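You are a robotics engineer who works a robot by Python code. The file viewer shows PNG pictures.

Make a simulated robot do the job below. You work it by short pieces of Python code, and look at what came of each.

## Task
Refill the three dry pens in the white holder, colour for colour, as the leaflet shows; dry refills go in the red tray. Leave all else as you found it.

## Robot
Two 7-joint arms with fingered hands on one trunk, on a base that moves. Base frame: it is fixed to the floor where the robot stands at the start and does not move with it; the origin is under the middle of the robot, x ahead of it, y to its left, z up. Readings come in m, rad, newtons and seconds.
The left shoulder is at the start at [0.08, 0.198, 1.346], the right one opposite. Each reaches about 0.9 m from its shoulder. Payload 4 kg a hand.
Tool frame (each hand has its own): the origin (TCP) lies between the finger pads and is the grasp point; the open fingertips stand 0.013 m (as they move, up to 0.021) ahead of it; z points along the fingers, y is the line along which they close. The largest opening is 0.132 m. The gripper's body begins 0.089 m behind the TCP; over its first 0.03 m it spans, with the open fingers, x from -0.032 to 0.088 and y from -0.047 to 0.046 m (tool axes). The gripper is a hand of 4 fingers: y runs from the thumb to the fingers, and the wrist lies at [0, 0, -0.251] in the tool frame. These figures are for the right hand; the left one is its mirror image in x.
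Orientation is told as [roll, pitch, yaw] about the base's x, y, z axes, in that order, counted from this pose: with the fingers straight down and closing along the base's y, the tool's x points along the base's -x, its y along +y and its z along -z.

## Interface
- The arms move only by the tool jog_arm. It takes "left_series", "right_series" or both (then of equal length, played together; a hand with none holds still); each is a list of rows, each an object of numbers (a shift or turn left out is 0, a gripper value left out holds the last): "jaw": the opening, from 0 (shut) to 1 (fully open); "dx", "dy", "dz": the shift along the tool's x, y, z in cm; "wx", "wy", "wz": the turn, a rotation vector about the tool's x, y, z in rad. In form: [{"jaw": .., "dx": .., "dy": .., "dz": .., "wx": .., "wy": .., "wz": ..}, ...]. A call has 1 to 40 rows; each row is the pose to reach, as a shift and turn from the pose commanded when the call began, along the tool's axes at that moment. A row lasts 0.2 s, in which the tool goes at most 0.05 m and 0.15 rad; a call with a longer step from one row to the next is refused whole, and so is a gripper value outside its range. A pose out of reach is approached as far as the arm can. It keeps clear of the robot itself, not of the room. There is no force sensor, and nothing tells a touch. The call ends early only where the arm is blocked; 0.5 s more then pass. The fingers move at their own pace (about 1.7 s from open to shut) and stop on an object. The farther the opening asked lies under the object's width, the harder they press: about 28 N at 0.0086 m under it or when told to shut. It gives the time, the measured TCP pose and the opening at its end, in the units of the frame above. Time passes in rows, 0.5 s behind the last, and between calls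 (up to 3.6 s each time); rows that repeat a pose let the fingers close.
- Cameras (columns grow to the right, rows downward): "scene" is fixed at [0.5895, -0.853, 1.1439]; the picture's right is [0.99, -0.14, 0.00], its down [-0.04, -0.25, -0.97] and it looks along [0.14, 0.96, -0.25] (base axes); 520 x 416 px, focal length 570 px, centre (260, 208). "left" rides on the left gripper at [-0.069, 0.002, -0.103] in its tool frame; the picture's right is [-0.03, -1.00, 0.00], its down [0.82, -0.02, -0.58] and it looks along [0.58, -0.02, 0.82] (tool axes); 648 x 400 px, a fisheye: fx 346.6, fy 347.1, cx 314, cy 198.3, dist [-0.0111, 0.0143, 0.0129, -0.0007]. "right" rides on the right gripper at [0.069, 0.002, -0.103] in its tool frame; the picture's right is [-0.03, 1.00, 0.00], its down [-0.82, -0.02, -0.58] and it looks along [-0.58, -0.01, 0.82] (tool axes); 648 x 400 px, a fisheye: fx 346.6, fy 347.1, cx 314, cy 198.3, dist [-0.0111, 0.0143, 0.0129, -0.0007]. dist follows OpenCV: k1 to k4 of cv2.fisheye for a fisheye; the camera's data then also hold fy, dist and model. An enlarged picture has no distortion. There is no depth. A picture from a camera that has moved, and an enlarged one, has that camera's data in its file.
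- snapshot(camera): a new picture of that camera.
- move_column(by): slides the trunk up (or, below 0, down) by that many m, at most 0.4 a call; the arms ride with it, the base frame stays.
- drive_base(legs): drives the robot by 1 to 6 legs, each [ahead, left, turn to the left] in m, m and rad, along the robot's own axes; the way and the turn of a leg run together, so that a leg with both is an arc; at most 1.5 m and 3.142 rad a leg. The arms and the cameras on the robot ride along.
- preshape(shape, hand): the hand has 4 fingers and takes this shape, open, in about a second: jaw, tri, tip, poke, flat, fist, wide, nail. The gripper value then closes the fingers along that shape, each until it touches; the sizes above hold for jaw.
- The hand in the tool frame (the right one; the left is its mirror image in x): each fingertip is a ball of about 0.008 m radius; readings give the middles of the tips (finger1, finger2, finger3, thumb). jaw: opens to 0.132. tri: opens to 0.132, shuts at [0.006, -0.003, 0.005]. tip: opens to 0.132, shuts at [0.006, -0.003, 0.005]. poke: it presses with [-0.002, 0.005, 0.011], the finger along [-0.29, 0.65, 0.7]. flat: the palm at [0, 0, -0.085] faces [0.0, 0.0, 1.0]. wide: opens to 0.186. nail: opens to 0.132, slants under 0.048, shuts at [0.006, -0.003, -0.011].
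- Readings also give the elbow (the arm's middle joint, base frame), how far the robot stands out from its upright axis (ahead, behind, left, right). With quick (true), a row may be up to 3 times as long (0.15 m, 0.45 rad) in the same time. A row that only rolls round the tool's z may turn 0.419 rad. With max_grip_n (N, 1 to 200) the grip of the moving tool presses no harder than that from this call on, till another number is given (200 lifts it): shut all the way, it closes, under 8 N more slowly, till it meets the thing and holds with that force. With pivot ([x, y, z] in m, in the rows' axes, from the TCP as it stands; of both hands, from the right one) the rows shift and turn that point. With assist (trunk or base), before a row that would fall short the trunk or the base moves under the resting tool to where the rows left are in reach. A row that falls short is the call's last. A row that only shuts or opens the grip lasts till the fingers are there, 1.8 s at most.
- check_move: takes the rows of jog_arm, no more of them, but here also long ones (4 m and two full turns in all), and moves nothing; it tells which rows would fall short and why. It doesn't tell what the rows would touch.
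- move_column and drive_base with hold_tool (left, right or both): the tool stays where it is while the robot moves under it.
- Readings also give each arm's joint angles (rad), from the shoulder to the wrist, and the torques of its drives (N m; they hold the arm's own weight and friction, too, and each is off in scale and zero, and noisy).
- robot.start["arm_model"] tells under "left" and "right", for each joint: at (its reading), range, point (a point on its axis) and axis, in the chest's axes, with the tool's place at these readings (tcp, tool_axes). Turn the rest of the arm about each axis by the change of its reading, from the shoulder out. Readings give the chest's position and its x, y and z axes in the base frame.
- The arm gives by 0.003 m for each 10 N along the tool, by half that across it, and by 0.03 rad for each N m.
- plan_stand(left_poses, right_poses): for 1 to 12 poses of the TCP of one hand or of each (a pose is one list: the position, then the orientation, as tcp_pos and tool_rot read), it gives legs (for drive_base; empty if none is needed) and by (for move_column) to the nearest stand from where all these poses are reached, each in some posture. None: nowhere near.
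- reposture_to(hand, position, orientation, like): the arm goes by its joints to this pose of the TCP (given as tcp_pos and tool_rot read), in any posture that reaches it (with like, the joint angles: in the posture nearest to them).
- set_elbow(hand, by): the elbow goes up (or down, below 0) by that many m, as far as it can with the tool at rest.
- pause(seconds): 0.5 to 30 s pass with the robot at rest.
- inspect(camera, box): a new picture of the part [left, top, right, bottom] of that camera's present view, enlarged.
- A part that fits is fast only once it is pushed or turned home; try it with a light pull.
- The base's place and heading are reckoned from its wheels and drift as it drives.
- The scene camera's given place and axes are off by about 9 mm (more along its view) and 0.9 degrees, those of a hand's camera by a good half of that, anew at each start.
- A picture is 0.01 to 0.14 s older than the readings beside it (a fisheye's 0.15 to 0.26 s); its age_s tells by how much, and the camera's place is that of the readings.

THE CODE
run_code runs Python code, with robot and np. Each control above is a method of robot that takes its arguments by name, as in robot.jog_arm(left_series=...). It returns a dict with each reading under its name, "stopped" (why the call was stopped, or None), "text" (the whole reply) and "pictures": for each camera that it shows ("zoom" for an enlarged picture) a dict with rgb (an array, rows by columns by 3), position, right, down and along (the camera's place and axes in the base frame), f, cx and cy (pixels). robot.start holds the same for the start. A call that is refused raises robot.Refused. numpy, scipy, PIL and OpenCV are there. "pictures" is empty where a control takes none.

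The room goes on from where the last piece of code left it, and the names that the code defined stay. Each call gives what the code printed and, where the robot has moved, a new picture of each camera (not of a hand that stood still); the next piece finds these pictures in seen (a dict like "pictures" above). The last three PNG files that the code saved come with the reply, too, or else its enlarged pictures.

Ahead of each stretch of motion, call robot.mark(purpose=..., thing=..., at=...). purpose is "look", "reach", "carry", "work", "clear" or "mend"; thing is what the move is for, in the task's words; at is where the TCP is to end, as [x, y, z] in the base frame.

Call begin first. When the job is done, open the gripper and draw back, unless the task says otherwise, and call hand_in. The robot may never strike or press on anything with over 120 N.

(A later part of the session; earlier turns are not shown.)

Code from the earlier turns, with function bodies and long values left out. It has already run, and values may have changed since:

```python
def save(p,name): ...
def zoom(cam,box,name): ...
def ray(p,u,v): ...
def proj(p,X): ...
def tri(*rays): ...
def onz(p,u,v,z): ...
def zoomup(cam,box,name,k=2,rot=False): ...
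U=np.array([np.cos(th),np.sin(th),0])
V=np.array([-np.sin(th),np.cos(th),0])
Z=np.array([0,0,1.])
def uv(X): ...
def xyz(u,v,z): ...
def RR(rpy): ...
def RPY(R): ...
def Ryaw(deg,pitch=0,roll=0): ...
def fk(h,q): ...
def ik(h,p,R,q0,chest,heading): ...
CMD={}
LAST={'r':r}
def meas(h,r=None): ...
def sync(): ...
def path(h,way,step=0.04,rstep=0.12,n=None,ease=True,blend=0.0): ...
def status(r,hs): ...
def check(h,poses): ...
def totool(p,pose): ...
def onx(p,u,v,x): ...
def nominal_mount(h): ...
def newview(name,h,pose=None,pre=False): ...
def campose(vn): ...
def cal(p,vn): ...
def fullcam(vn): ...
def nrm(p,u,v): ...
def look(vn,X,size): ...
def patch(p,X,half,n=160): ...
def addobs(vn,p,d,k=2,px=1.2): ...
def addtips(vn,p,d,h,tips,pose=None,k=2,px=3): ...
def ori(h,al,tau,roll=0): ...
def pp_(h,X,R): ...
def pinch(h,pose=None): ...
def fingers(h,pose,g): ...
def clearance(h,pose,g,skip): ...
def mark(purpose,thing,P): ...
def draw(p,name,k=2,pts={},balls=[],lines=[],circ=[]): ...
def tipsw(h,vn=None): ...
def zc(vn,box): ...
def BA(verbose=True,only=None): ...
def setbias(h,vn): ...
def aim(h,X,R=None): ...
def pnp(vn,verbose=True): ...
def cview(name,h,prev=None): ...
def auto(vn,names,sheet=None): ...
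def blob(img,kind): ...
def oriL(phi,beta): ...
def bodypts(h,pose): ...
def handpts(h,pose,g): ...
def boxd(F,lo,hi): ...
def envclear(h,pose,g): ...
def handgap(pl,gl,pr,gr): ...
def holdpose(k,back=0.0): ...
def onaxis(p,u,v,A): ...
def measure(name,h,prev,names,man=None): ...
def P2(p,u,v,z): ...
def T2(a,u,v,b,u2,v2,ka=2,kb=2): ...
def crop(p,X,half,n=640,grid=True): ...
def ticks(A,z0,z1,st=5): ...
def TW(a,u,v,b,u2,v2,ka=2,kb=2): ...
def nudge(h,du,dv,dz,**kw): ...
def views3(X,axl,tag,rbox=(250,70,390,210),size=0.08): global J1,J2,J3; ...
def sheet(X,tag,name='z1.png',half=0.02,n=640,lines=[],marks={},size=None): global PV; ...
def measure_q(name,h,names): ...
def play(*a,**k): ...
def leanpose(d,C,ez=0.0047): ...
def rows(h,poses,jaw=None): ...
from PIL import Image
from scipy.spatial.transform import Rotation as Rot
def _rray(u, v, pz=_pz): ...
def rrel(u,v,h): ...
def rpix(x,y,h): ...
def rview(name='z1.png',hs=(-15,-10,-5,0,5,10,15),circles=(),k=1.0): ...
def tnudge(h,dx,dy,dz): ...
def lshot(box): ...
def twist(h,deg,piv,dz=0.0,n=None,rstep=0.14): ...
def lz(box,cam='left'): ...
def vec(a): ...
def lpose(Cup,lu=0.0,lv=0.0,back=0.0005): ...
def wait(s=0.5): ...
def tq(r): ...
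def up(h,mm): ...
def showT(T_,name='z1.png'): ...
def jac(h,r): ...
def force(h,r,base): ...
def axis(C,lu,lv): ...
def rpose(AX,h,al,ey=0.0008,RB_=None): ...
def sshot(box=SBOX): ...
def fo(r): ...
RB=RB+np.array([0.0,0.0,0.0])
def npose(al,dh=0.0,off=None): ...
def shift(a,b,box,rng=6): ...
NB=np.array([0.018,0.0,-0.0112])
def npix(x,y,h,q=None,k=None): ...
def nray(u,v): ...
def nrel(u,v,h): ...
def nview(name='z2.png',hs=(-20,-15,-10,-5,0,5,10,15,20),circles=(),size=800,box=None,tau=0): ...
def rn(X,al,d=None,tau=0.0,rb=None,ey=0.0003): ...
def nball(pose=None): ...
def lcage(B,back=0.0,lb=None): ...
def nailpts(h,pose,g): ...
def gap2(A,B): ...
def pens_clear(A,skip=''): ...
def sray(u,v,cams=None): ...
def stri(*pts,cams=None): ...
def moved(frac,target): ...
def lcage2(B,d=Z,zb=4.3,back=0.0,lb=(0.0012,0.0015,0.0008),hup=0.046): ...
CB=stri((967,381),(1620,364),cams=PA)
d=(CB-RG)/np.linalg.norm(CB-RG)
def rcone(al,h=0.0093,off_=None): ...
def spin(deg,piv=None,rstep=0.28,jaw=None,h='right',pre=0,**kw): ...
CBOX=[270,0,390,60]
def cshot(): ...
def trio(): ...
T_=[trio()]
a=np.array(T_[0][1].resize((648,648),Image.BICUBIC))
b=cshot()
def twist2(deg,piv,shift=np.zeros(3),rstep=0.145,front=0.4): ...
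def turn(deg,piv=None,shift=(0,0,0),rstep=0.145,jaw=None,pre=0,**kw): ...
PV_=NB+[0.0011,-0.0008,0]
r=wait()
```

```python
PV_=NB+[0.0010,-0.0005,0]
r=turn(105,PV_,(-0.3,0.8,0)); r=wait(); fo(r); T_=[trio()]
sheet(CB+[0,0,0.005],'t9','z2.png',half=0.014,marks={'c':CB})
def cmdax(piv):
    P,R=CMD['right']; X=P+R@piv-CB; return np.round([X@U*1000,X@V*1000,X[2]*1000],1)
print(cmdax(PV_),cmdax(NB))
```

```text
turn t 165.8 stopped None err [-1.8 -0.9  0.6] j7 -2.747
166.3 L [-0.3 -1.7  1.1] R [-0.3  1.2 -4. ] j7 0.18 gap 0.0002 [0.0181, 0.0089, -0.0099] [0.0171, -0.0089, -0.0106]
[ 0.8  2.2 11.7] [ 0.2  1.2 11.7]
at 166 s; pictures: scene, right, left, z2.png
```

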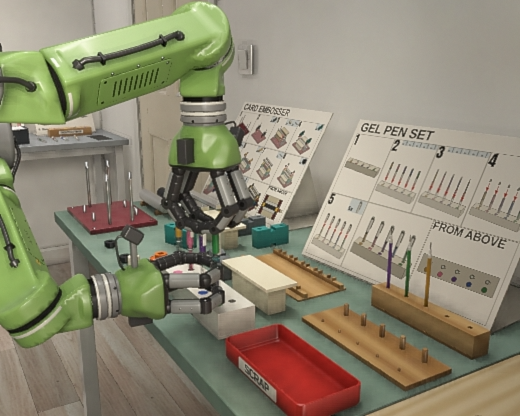

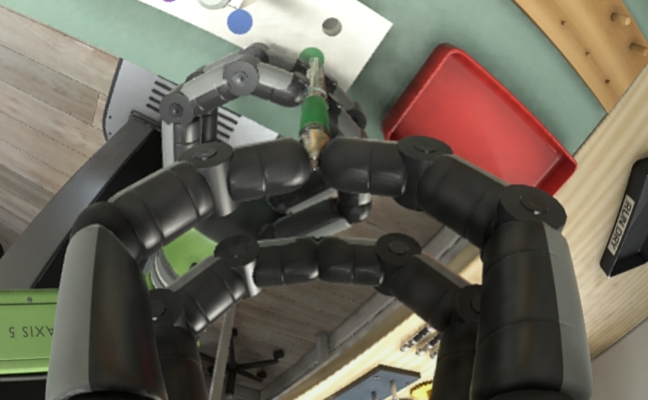

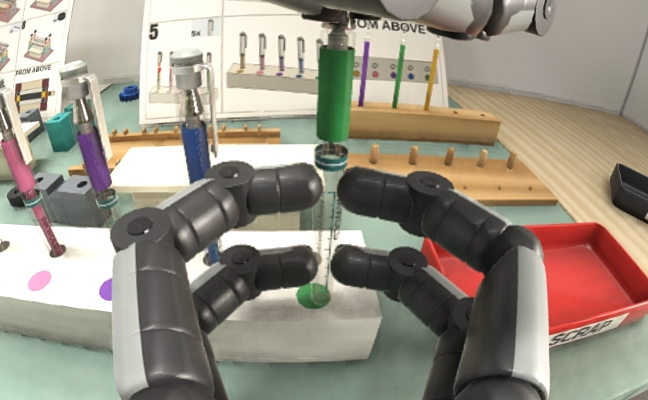

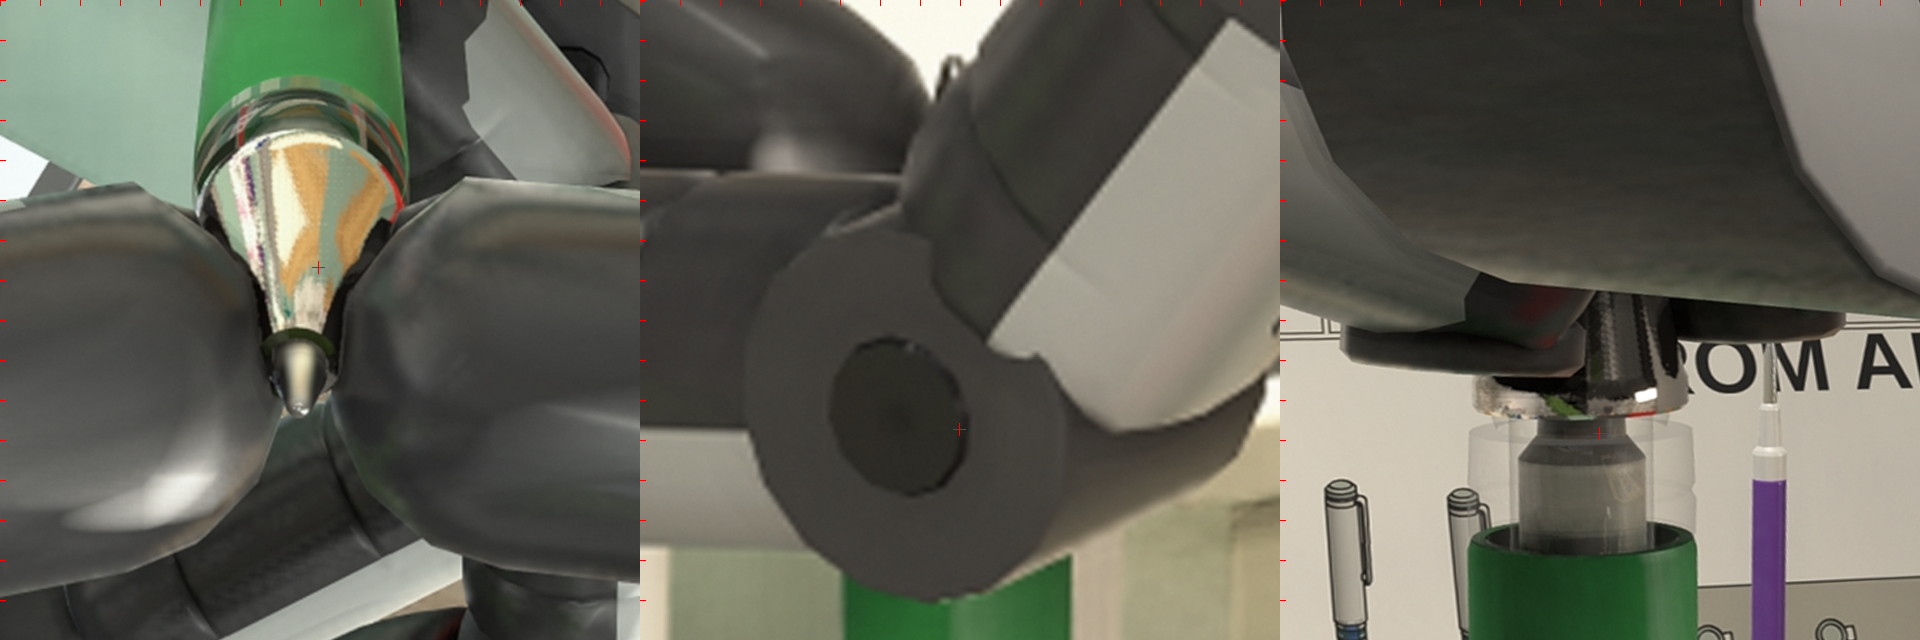

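```python
OFFW=np.array([1.0,1.8])
def wpose(al,h,piv=None,off=None):
    "right pose at the work place; h mm = ball centres above the seam"
    piv=NB+[0.0003,-0.0004,0] if piv is None else piv; off=OFFW if off is None else off
    R=Rot.from_rotvec(np.cross(Z,d)).as_matrix()@ori('right',al,0)
    return (CB+h/1000*d+(off[0]*U+off[1]*V)/1000-R@piv,R)
def arc(a0,a1,h0,h1,rstep,piv=None,off=None,blend=3):
    n=int(np.ceil(abs(np.radians(a1-a0))/rstep))+1
    w=np.minimum(1,np.minimum(np.arange(n)+1,n-np.arange(n))/2.0); s=np.cumsum(w)/w.sum()
    e0=CMD['right'][0]-wpose(a0,h0,piv,off)[0]
    out=[]
    for i,x in enumerate(s):
        P,R=wpose(a0+(a1-a0)*x,h0+(h1-h0)*x,piv,off); out.append((P+e0*max(0,1-(i+1)/blend),R))
    return out
poses=[CMD['right']]+arc(233,-94,11.7,11.3,0.33)
print(len(poses))
r=play(right=poses,rjaw=0.11,quick=True); r=wait(); fo(r)
nview(circles=[(-9.3,4.6),(3.4,1.8)])
sheet(CB+[0,0,0.005],'t9','z1.png',half=0.016,marks={'c':CB})
```

```text
20
right t 171.6 uvz [ 0.5506 -0.3423  0.9145] err mm(uvz) [-2.2 -0.6 -0. ] rot err [ 0.001 -0.005 -0.005] gap 0.0145
  tips [[0.0181, 0.0144, -0.0107], [-0.0178, 0.0147, -0.0108], [-0.0178, -0.0153, -0.011], [0.0186, -0.0148, -0.0106]] 
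  q [-0.19, -0.632, 0.929, 1.723, 1.99, 2.702, 2.606] chest [0.2572, -0.1015, 1.3506]
172.1 L [ 0.2 -0.   0.2] R [-0.9 -0.2 -1.5] j7 0.16 gap 0.0145 [0.0181, 0.0144, -0.0107] [0.0186, -0.0148, -0.0106]
at 172 s; pictures: scene, right, z2.png, z1.png
```

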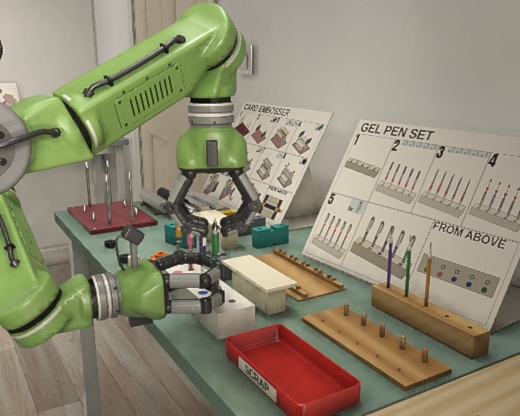

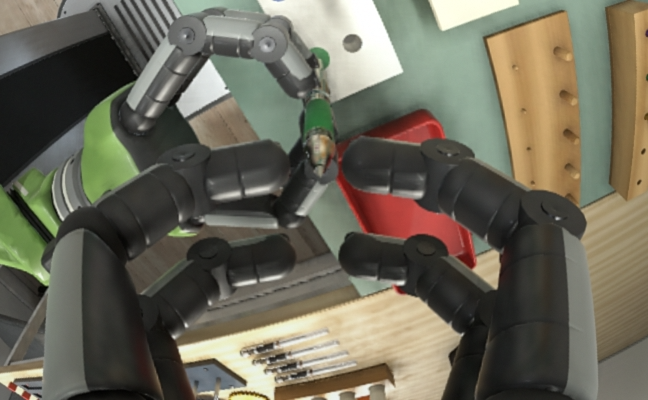

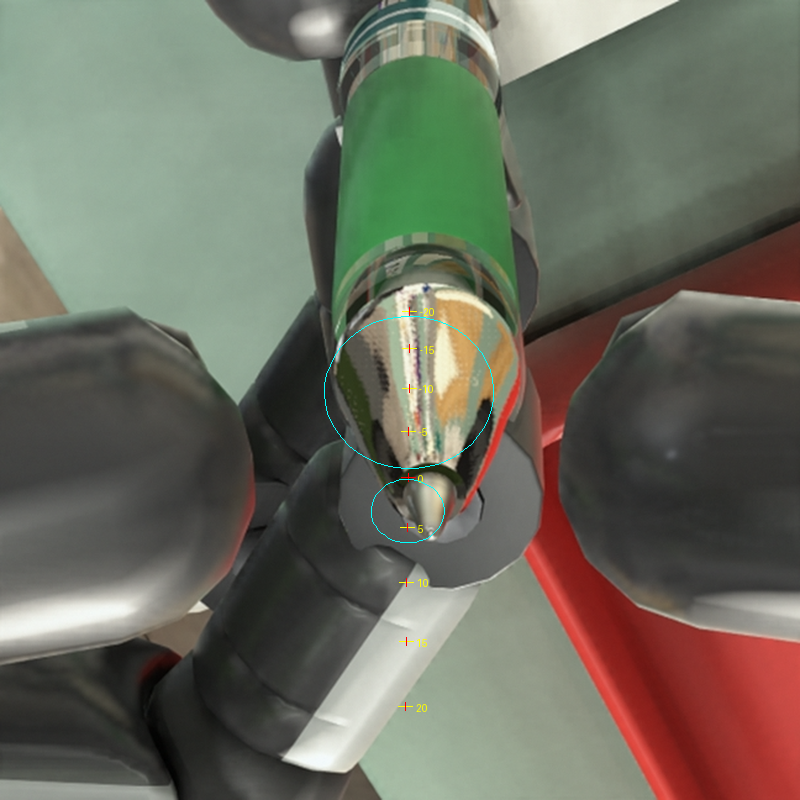

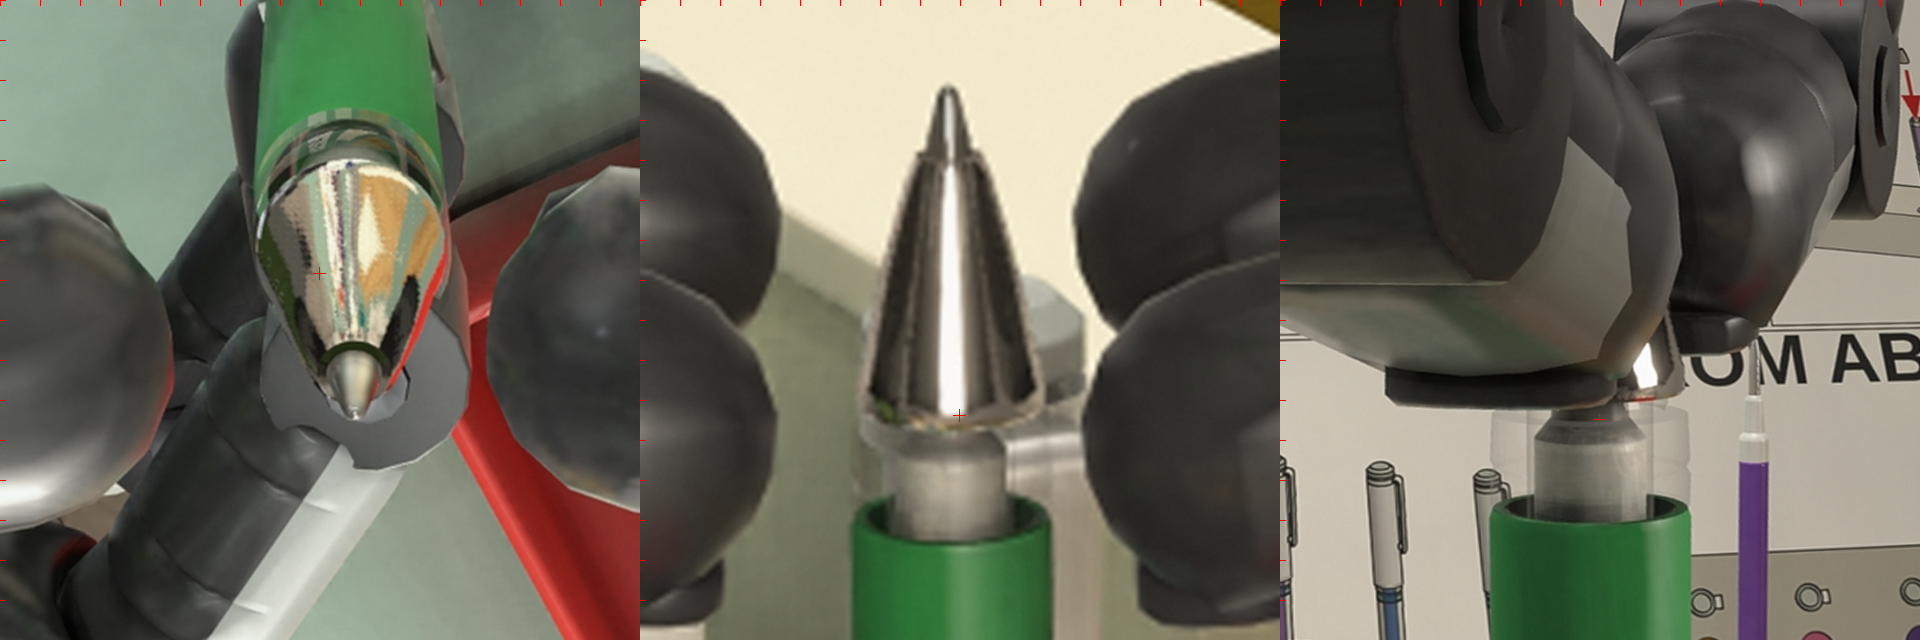

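```python
print('CMD R',uv(CMD['right'][0]), 'CB',uv(CB), 'NB',NB,'OFFW',OFFW, 'RB',RB)
nview('z2.png',circles=[(-9.3,4.6)])
sheet(CB+0.005*Z,'a1','z1.png',half=0.02)
c0=cshot(); Image.fromarray(c0).save('z3.png')
```

```text
CMD R [ 0.5528 -0.3417  0.9145] CB [ 0.5593 -0.3269  0.9144] NB [ 0.018   0.     -0.0112] OFFW [1.  1.8] RB [-0.0012 -0.0012 -0.0003]
at 172 s; pictures: z2.png, z1.png, z3.png
```

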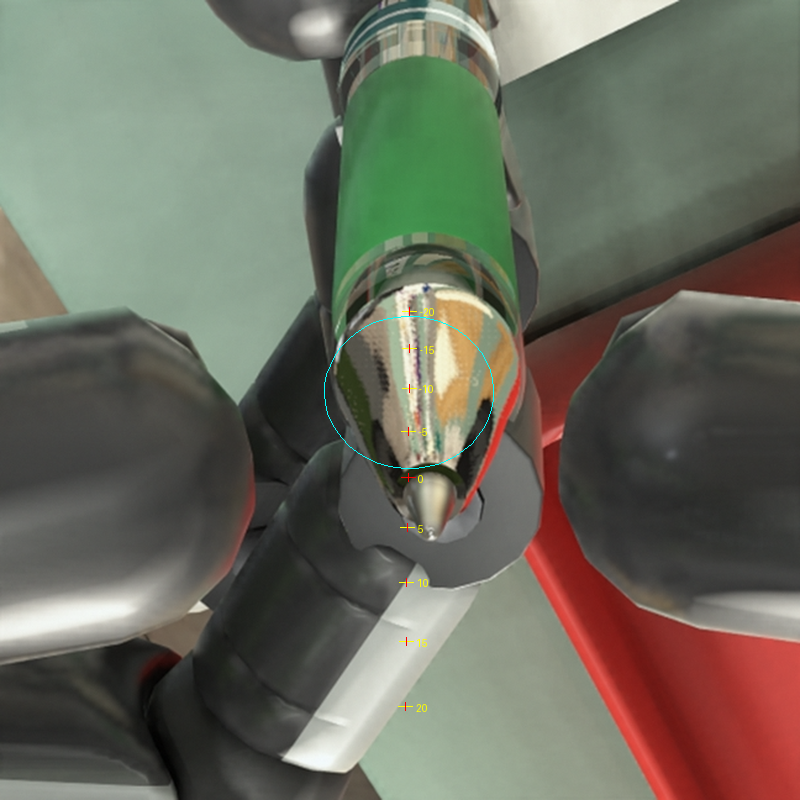

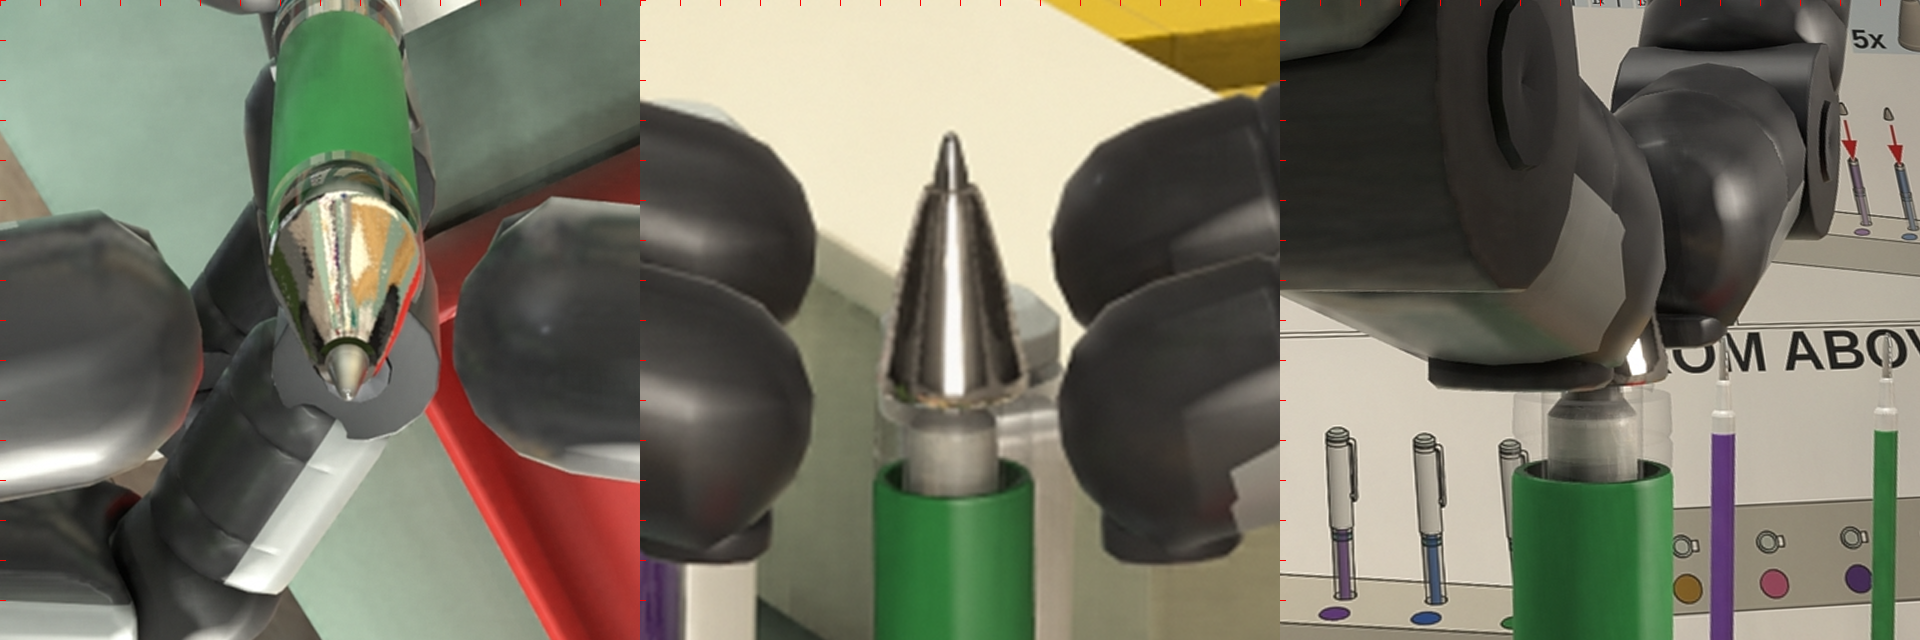

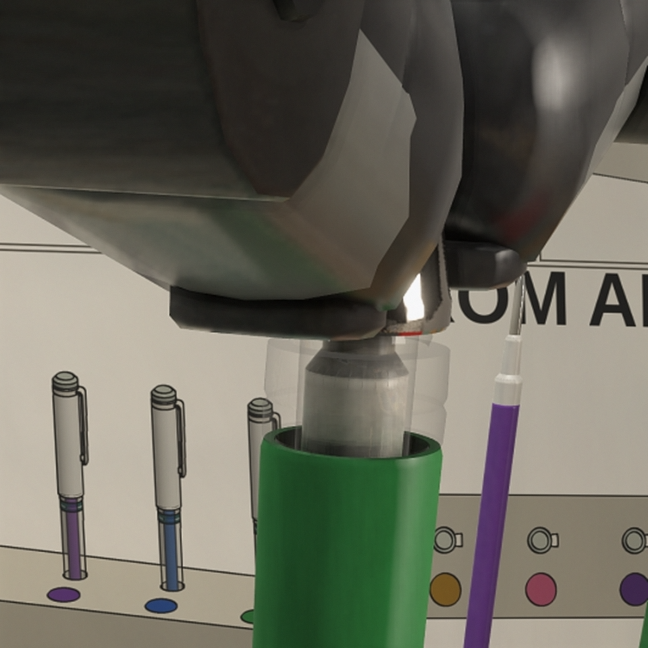

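```python
mark('work','cone of the green pen',wpose(233,12.0)[0])
r=play(right=[CMD['right']],rjaw=0,max_grip_n=20,quiet=True); fo(r)
po=arc(-94,233,11.3,12.0,0.27)
print(len(po))
r=play(right=po,rjaw=0,quiet=True,quick=True); fo(r); print(r['stopped'])
r=wait(); fo(r)
nview('z2.png',circles=[(-9.3,4.6)])
sheet(CB+0.005*Z,'a2','z1.png',half=0.02)
```

```text
173.6 L [ 1.2 -0.6  1.1] R [-2.9 -0.6 -0.8] j7 0.14 gap 0.0 [0.0174, 0.01, -0.01] [0.0184, -0.0081, -0.0102]
23
178.7 L [ 2.7 -1.4  1.3] R [-1.4  1.2 -5.1] j7 0.1 gap 0.0 [0.0174, 0.01, -0.01] [0.0184, -0.0081, -0.0102]
None
179.2 L [ 1.3 -2.1  1.1] R [-1.4  1.7 -4.8] j7 0.13 gap 0.0 [0.0174, 0.01, -0.01] [0.0184, -0.0081, -0.0102]
at 179 s; pictures: scene, right, left, z2.png, z1.png
```

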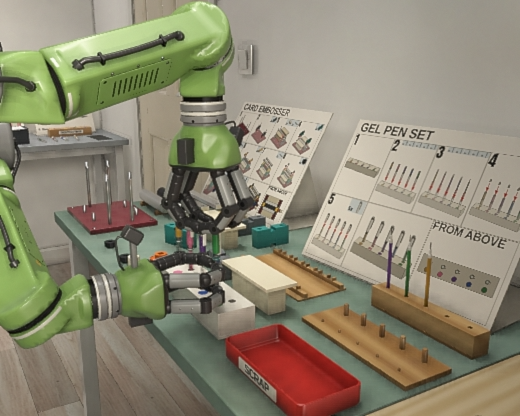

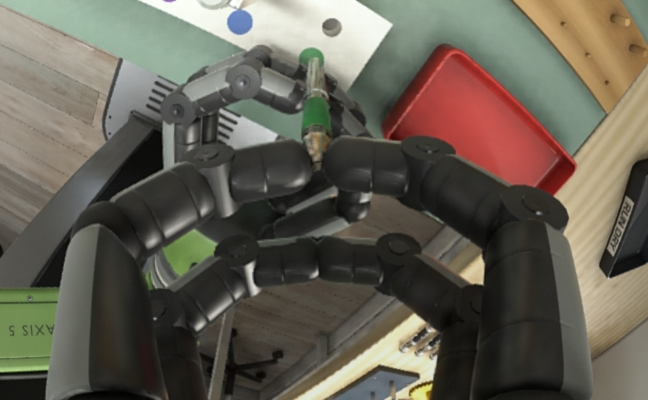

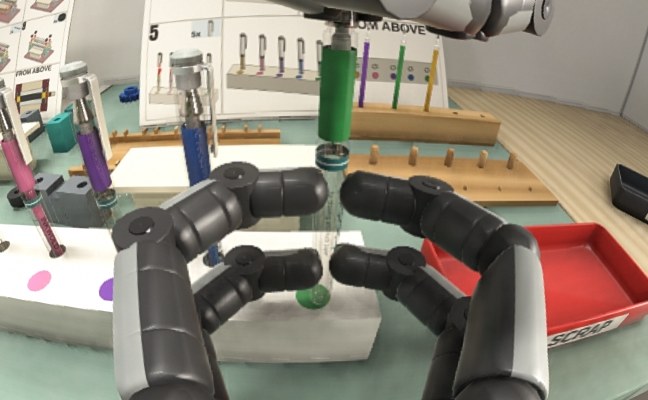

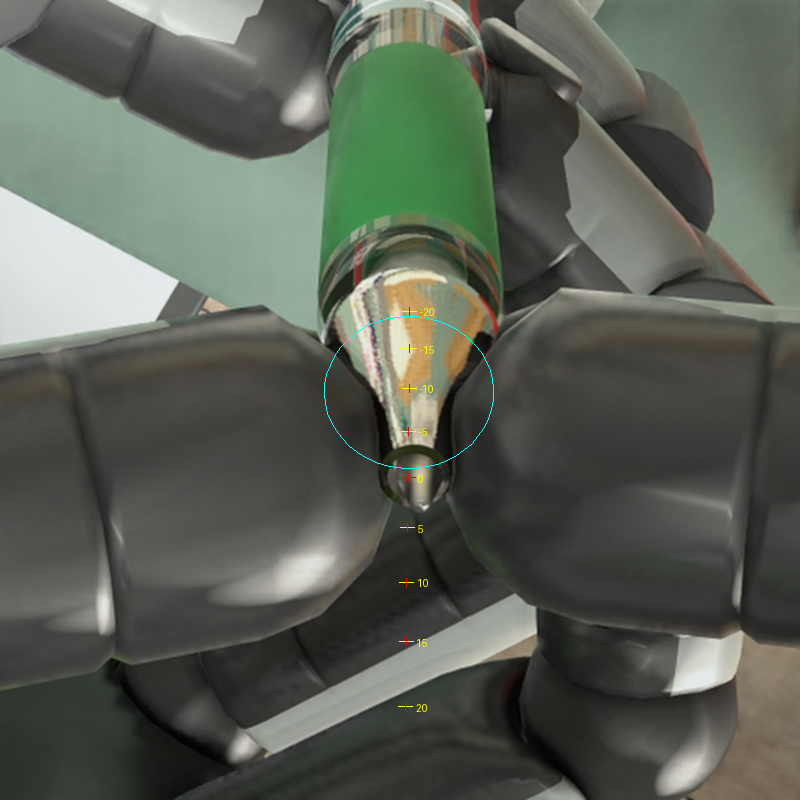

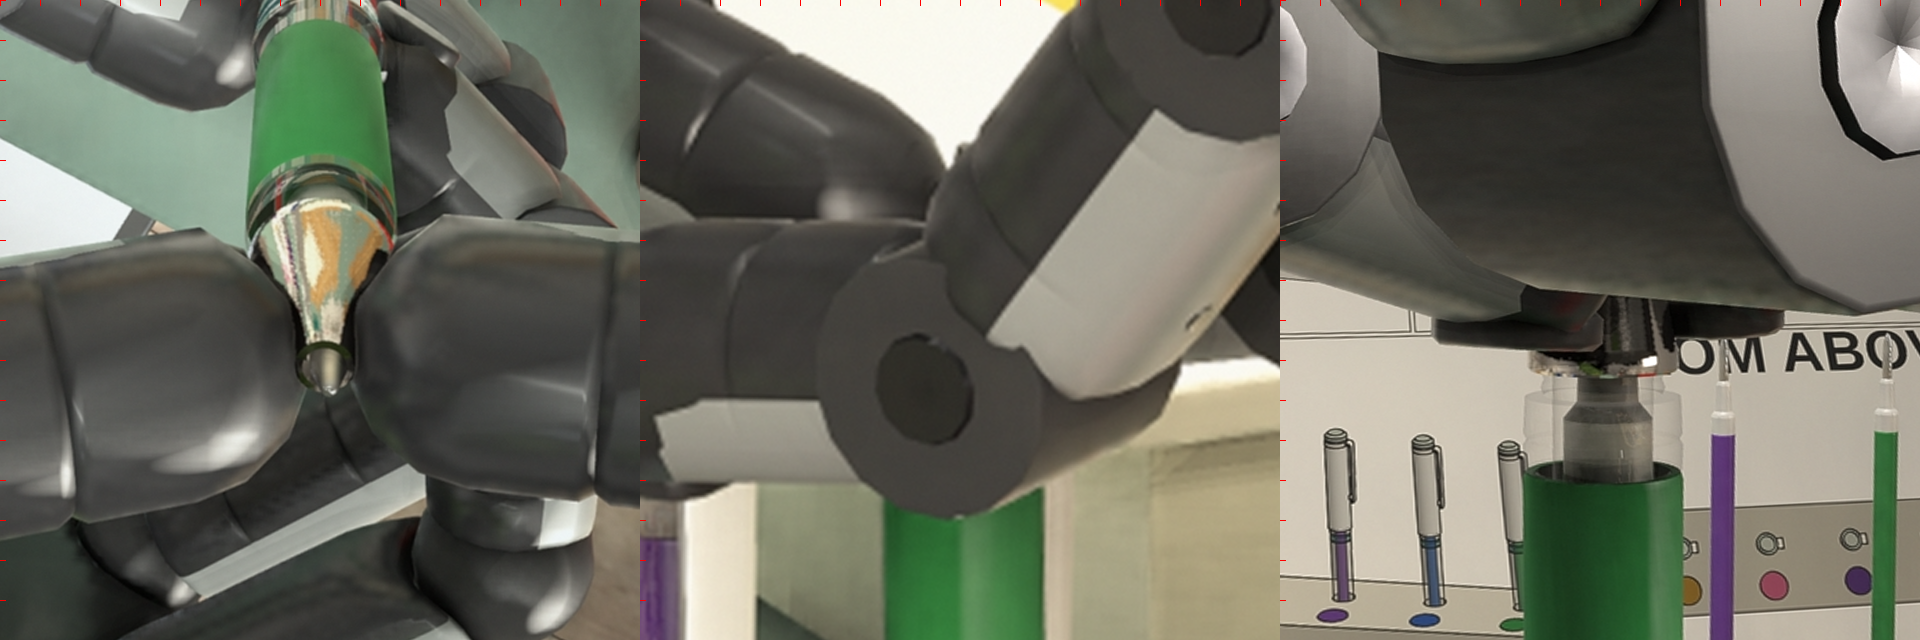

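```python
print(CBOX)
q=robot.inspect(camera='left',box=[318,0,366,48])['pictures']['zoom']
c1=cshot()
Image.fromarray(np.hstack([c0,c1])).save('z3.png')
Image.fromarray(q['rgb']).resize((900,900),Image.LANCZOS).save('z2.png')
```

```text
[270, 0, 390, 60]
at 179 s; pictures: z3.png, z2.png
```

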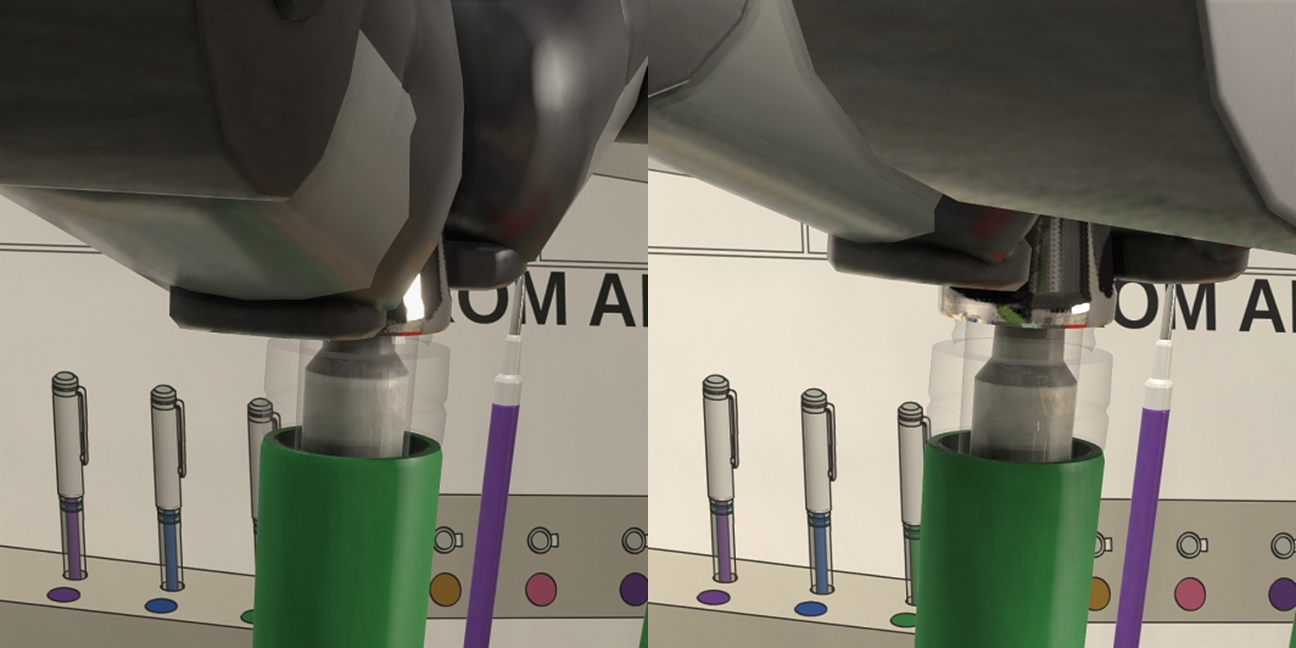

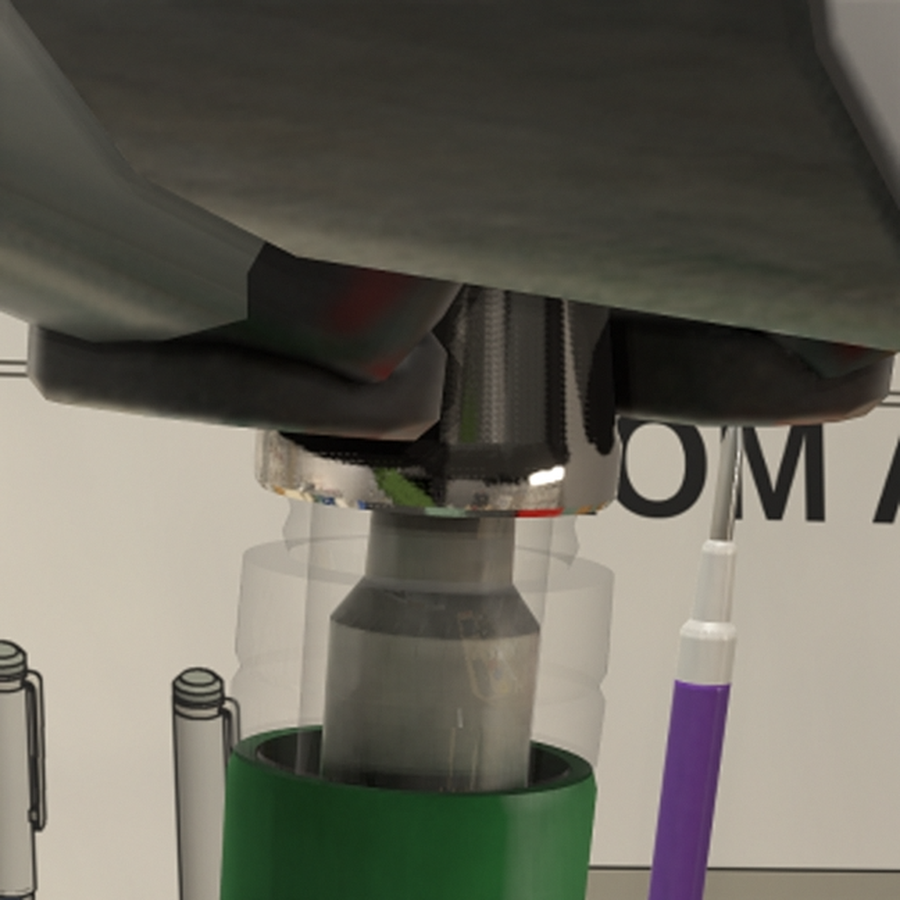

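```python
r=play(right=[up('right',0.9),up('right',1.8)],rjaw=0,quiet=True); r=wait(); fo(r)
q2=robot.inspect(camera='left',box=[318,0,366,48])['pictures']['zoom']
Image.fromarray(np.hstack([q['rgb'],q2['rgb']])).resize((1600,800),Image.LANCZOS).save('z2.png')
```

```text
180.6 L [-0.6  0.3  1. ] R [ 0.3 -0.6 -1.9] j7 0.25 gap 0.0 [0.0172, 0.0091, -0.0103] [0.0188, -0.0089, -0.0094]
at 181 s; pictures: scene, left, z2.png
```

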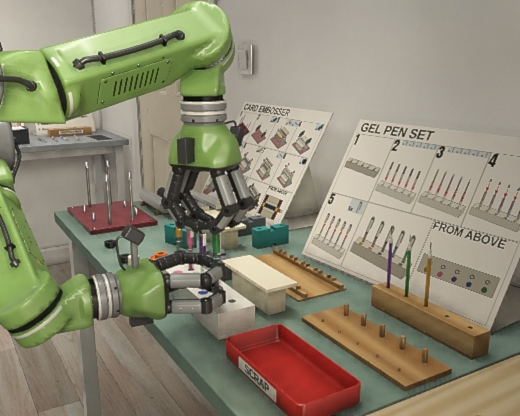

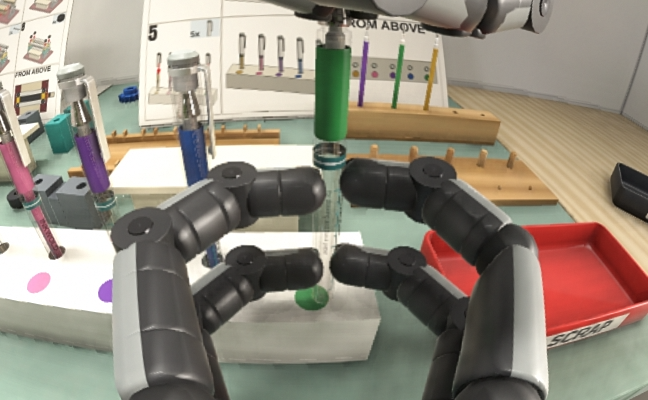

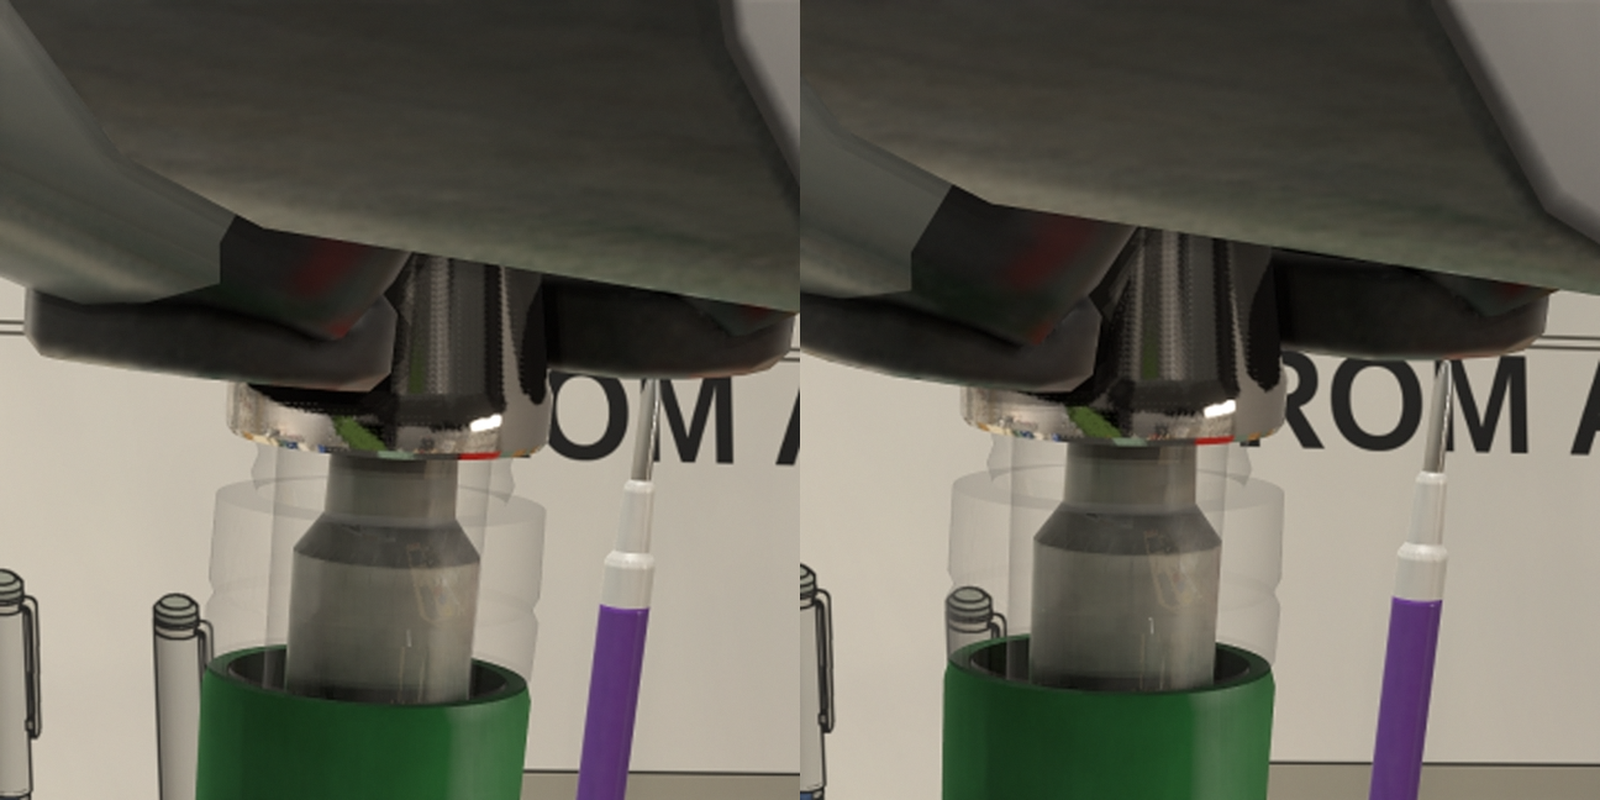

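```python
r=play(right=[up('right',1.3)],rjaw=0,quiet=True); r=wait(); fo(r)
q3=robot.inspect(camera='left',box=[318,0,366,48])['pictures']['zoom']
Image.fromarray(np.hstack([q2['rgb'],q3['rgb']])).resize((1600,800),Image.LANCZOS).save('z2.png')
```

```text
181.5 L [0.  0.7 0.1] R [-0.2 -0.9 -0. ] j7 0.2 gap 0.0 [0.0172, 0.0091, -0.0103] [0.0188, -0.0089, -0.0094]
at 182 s; pictures: scene, z2.png
```

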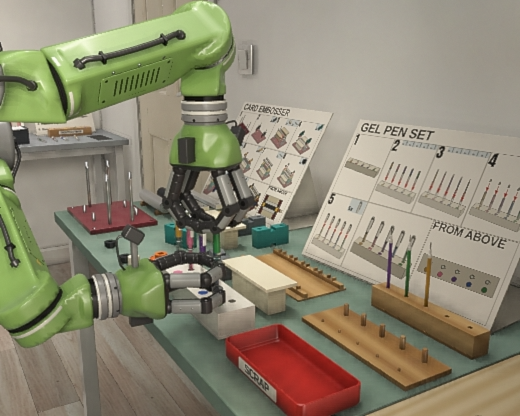

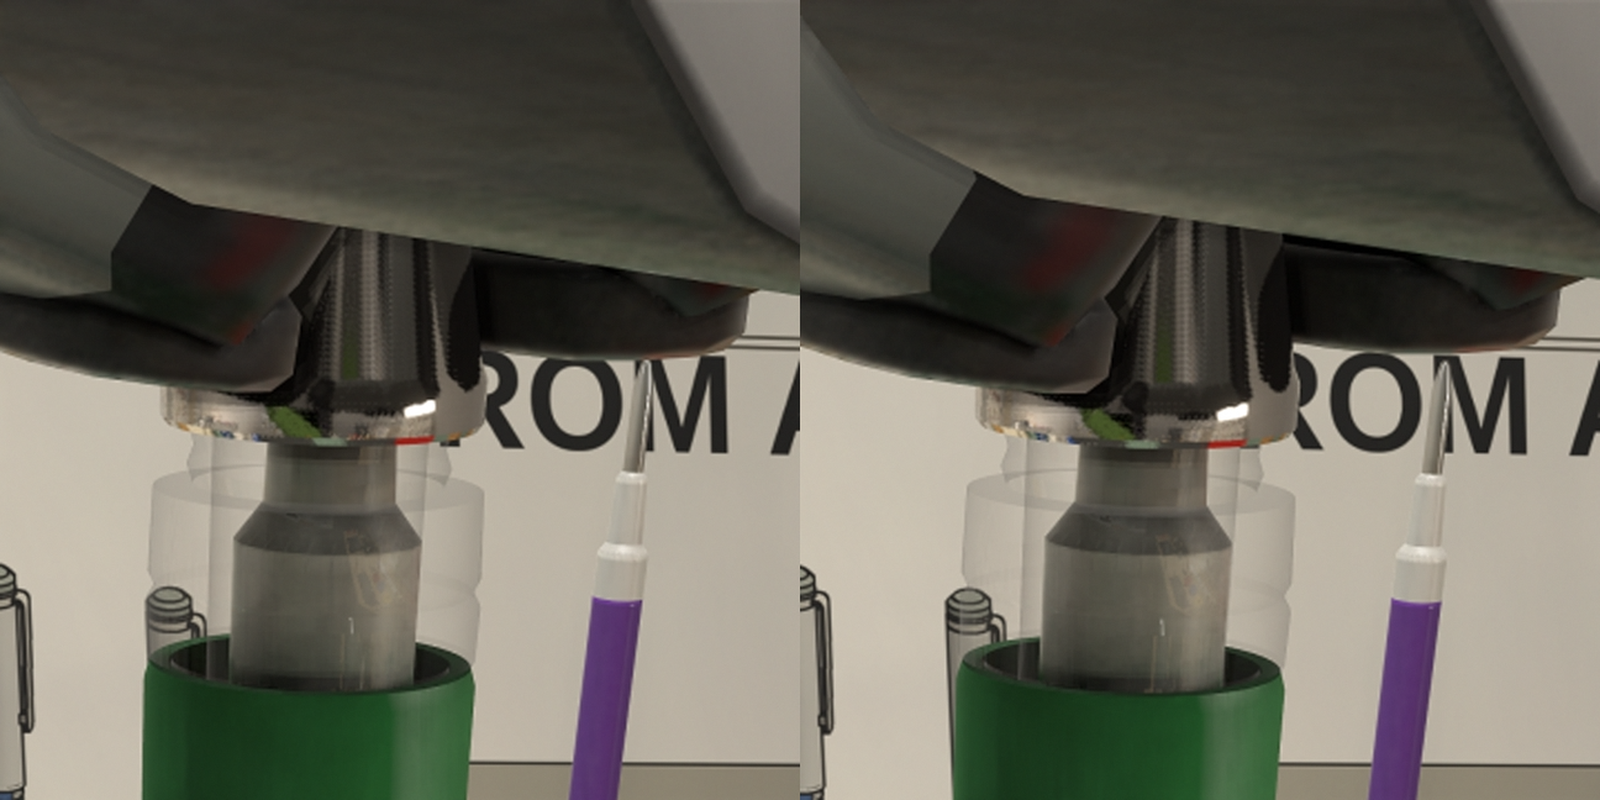

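```python
def rewind(a0,a1,h0,h1,jaw=0.11):
    po=[CMD['right']]+arc(a0,a1,h0,h1,0.33)
    r=play(right=po,rjaw=jaw,quiet=True,quick=True); r=wait(); fo(r); return r
mark('work','cone of the green pen',wpose(-94,12.1)[0])
rewind(233,-94,15.1,12.1)
nview('z2.png',circles=[(-9.3,4.6)])
sheet(CB+0.005*Z,'a3','z1.png',half=0.02)
```

```text
187.3 L [ 0.9 -0.2  0.2] R [-0.6 -0.  -1.9] j7 0.14 gap 0.0138 [0.0183, 0.015, -0.0106] [0.0184, -0.0145, -0.0095]
at 187 s; pictures: scene, right, left, z2.png, z1.png
```

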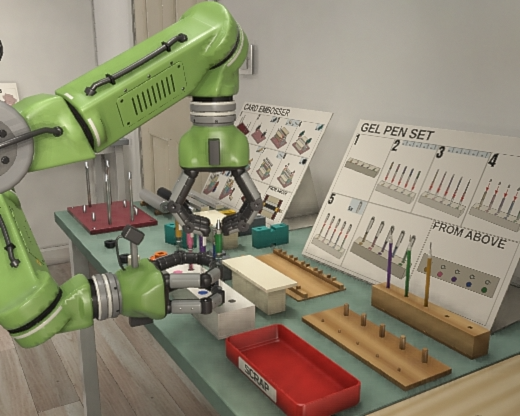

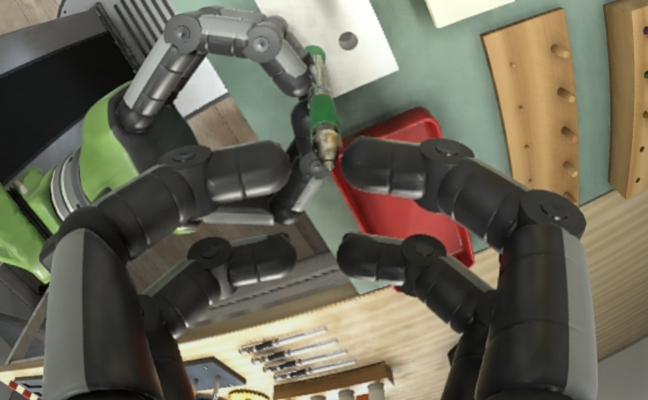

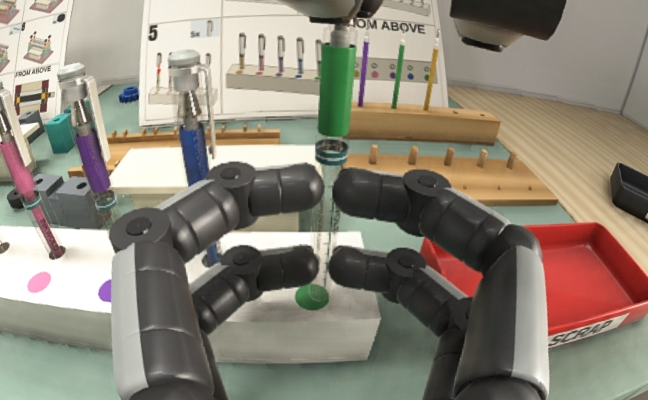

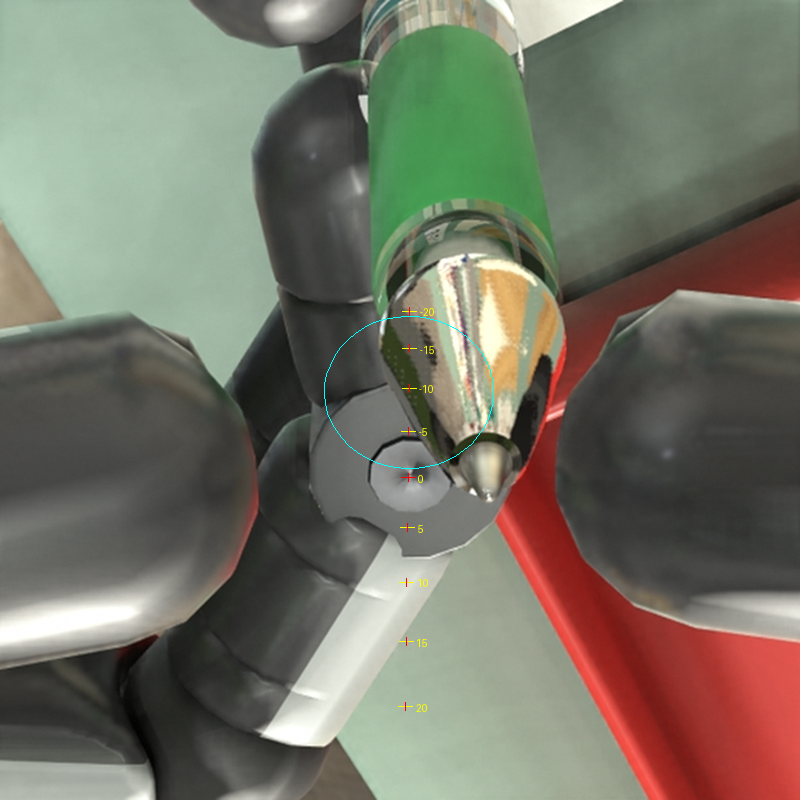

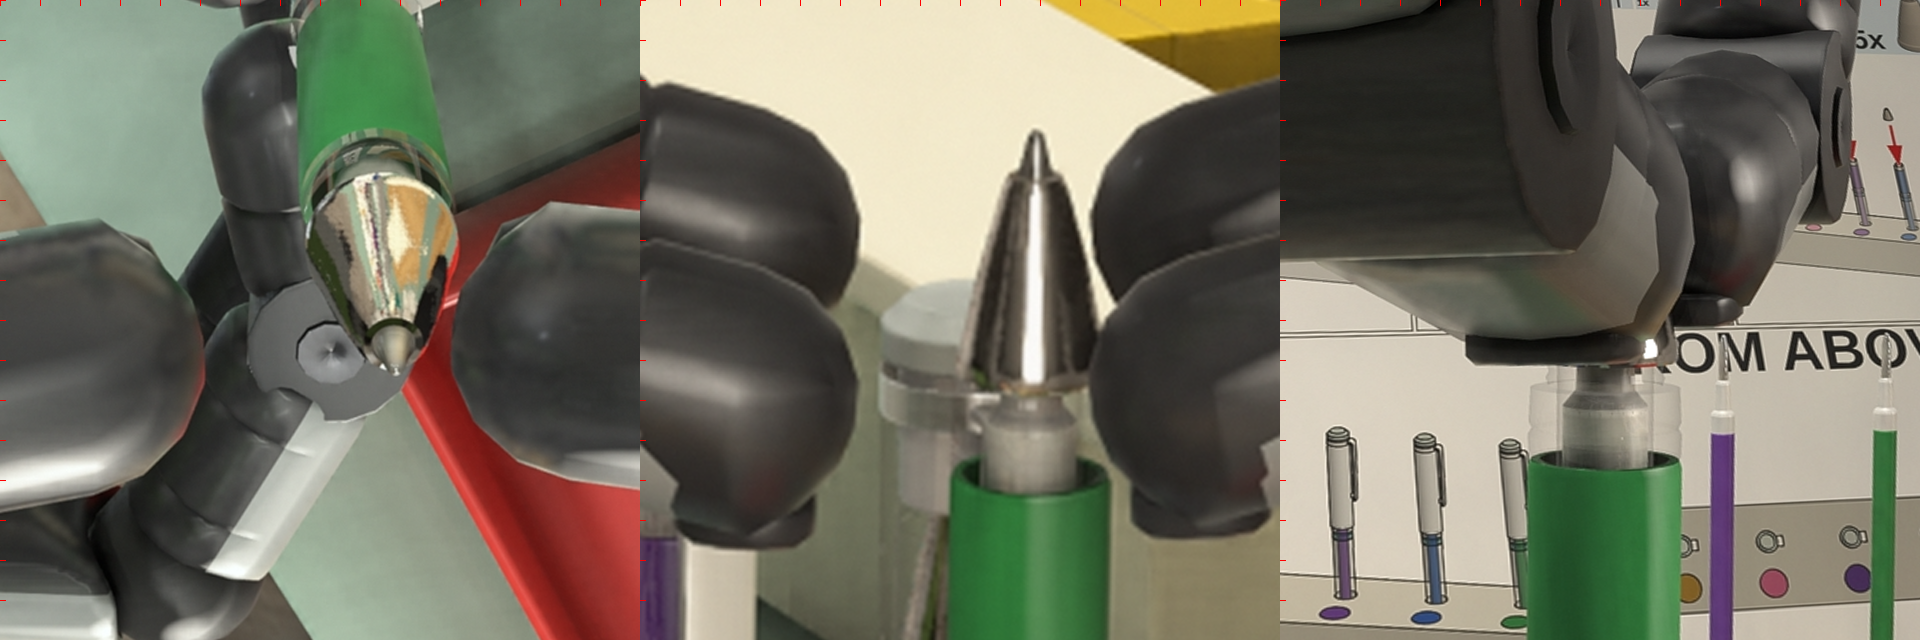

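```python
r=LAST['r']; print(r['left_fingertips'], r['left_finger_gap'], uv(np.array(r['left_tcp_pos'])), uv(CMD['left'][0]))
sheet(xyz(0.562,-0.326,0.865),'a4','z1.png',half=0.025)
PVa=PV
sheet(xyz(0.562,-0.326,0.82),'a5','z2.png',half=0.03)
PVb=PV
sheet(xyz(0.562,-0.326,0.87),'a6','z3.png',half=0.075)
```

```text
[[-0.0176, 0.0093, -0.0112], [0.0179, 0.0093, -0.0112], [0.0181, -0.01, -0.0111], [-0.018, -0.0088, -0.0127]] 0.0057 [ 0.5651 -0.327   0.8463] [ 0.5658 -0.3287  0.8449]
at 187 s; pictures: z1.png, z2.png, z3.png
```

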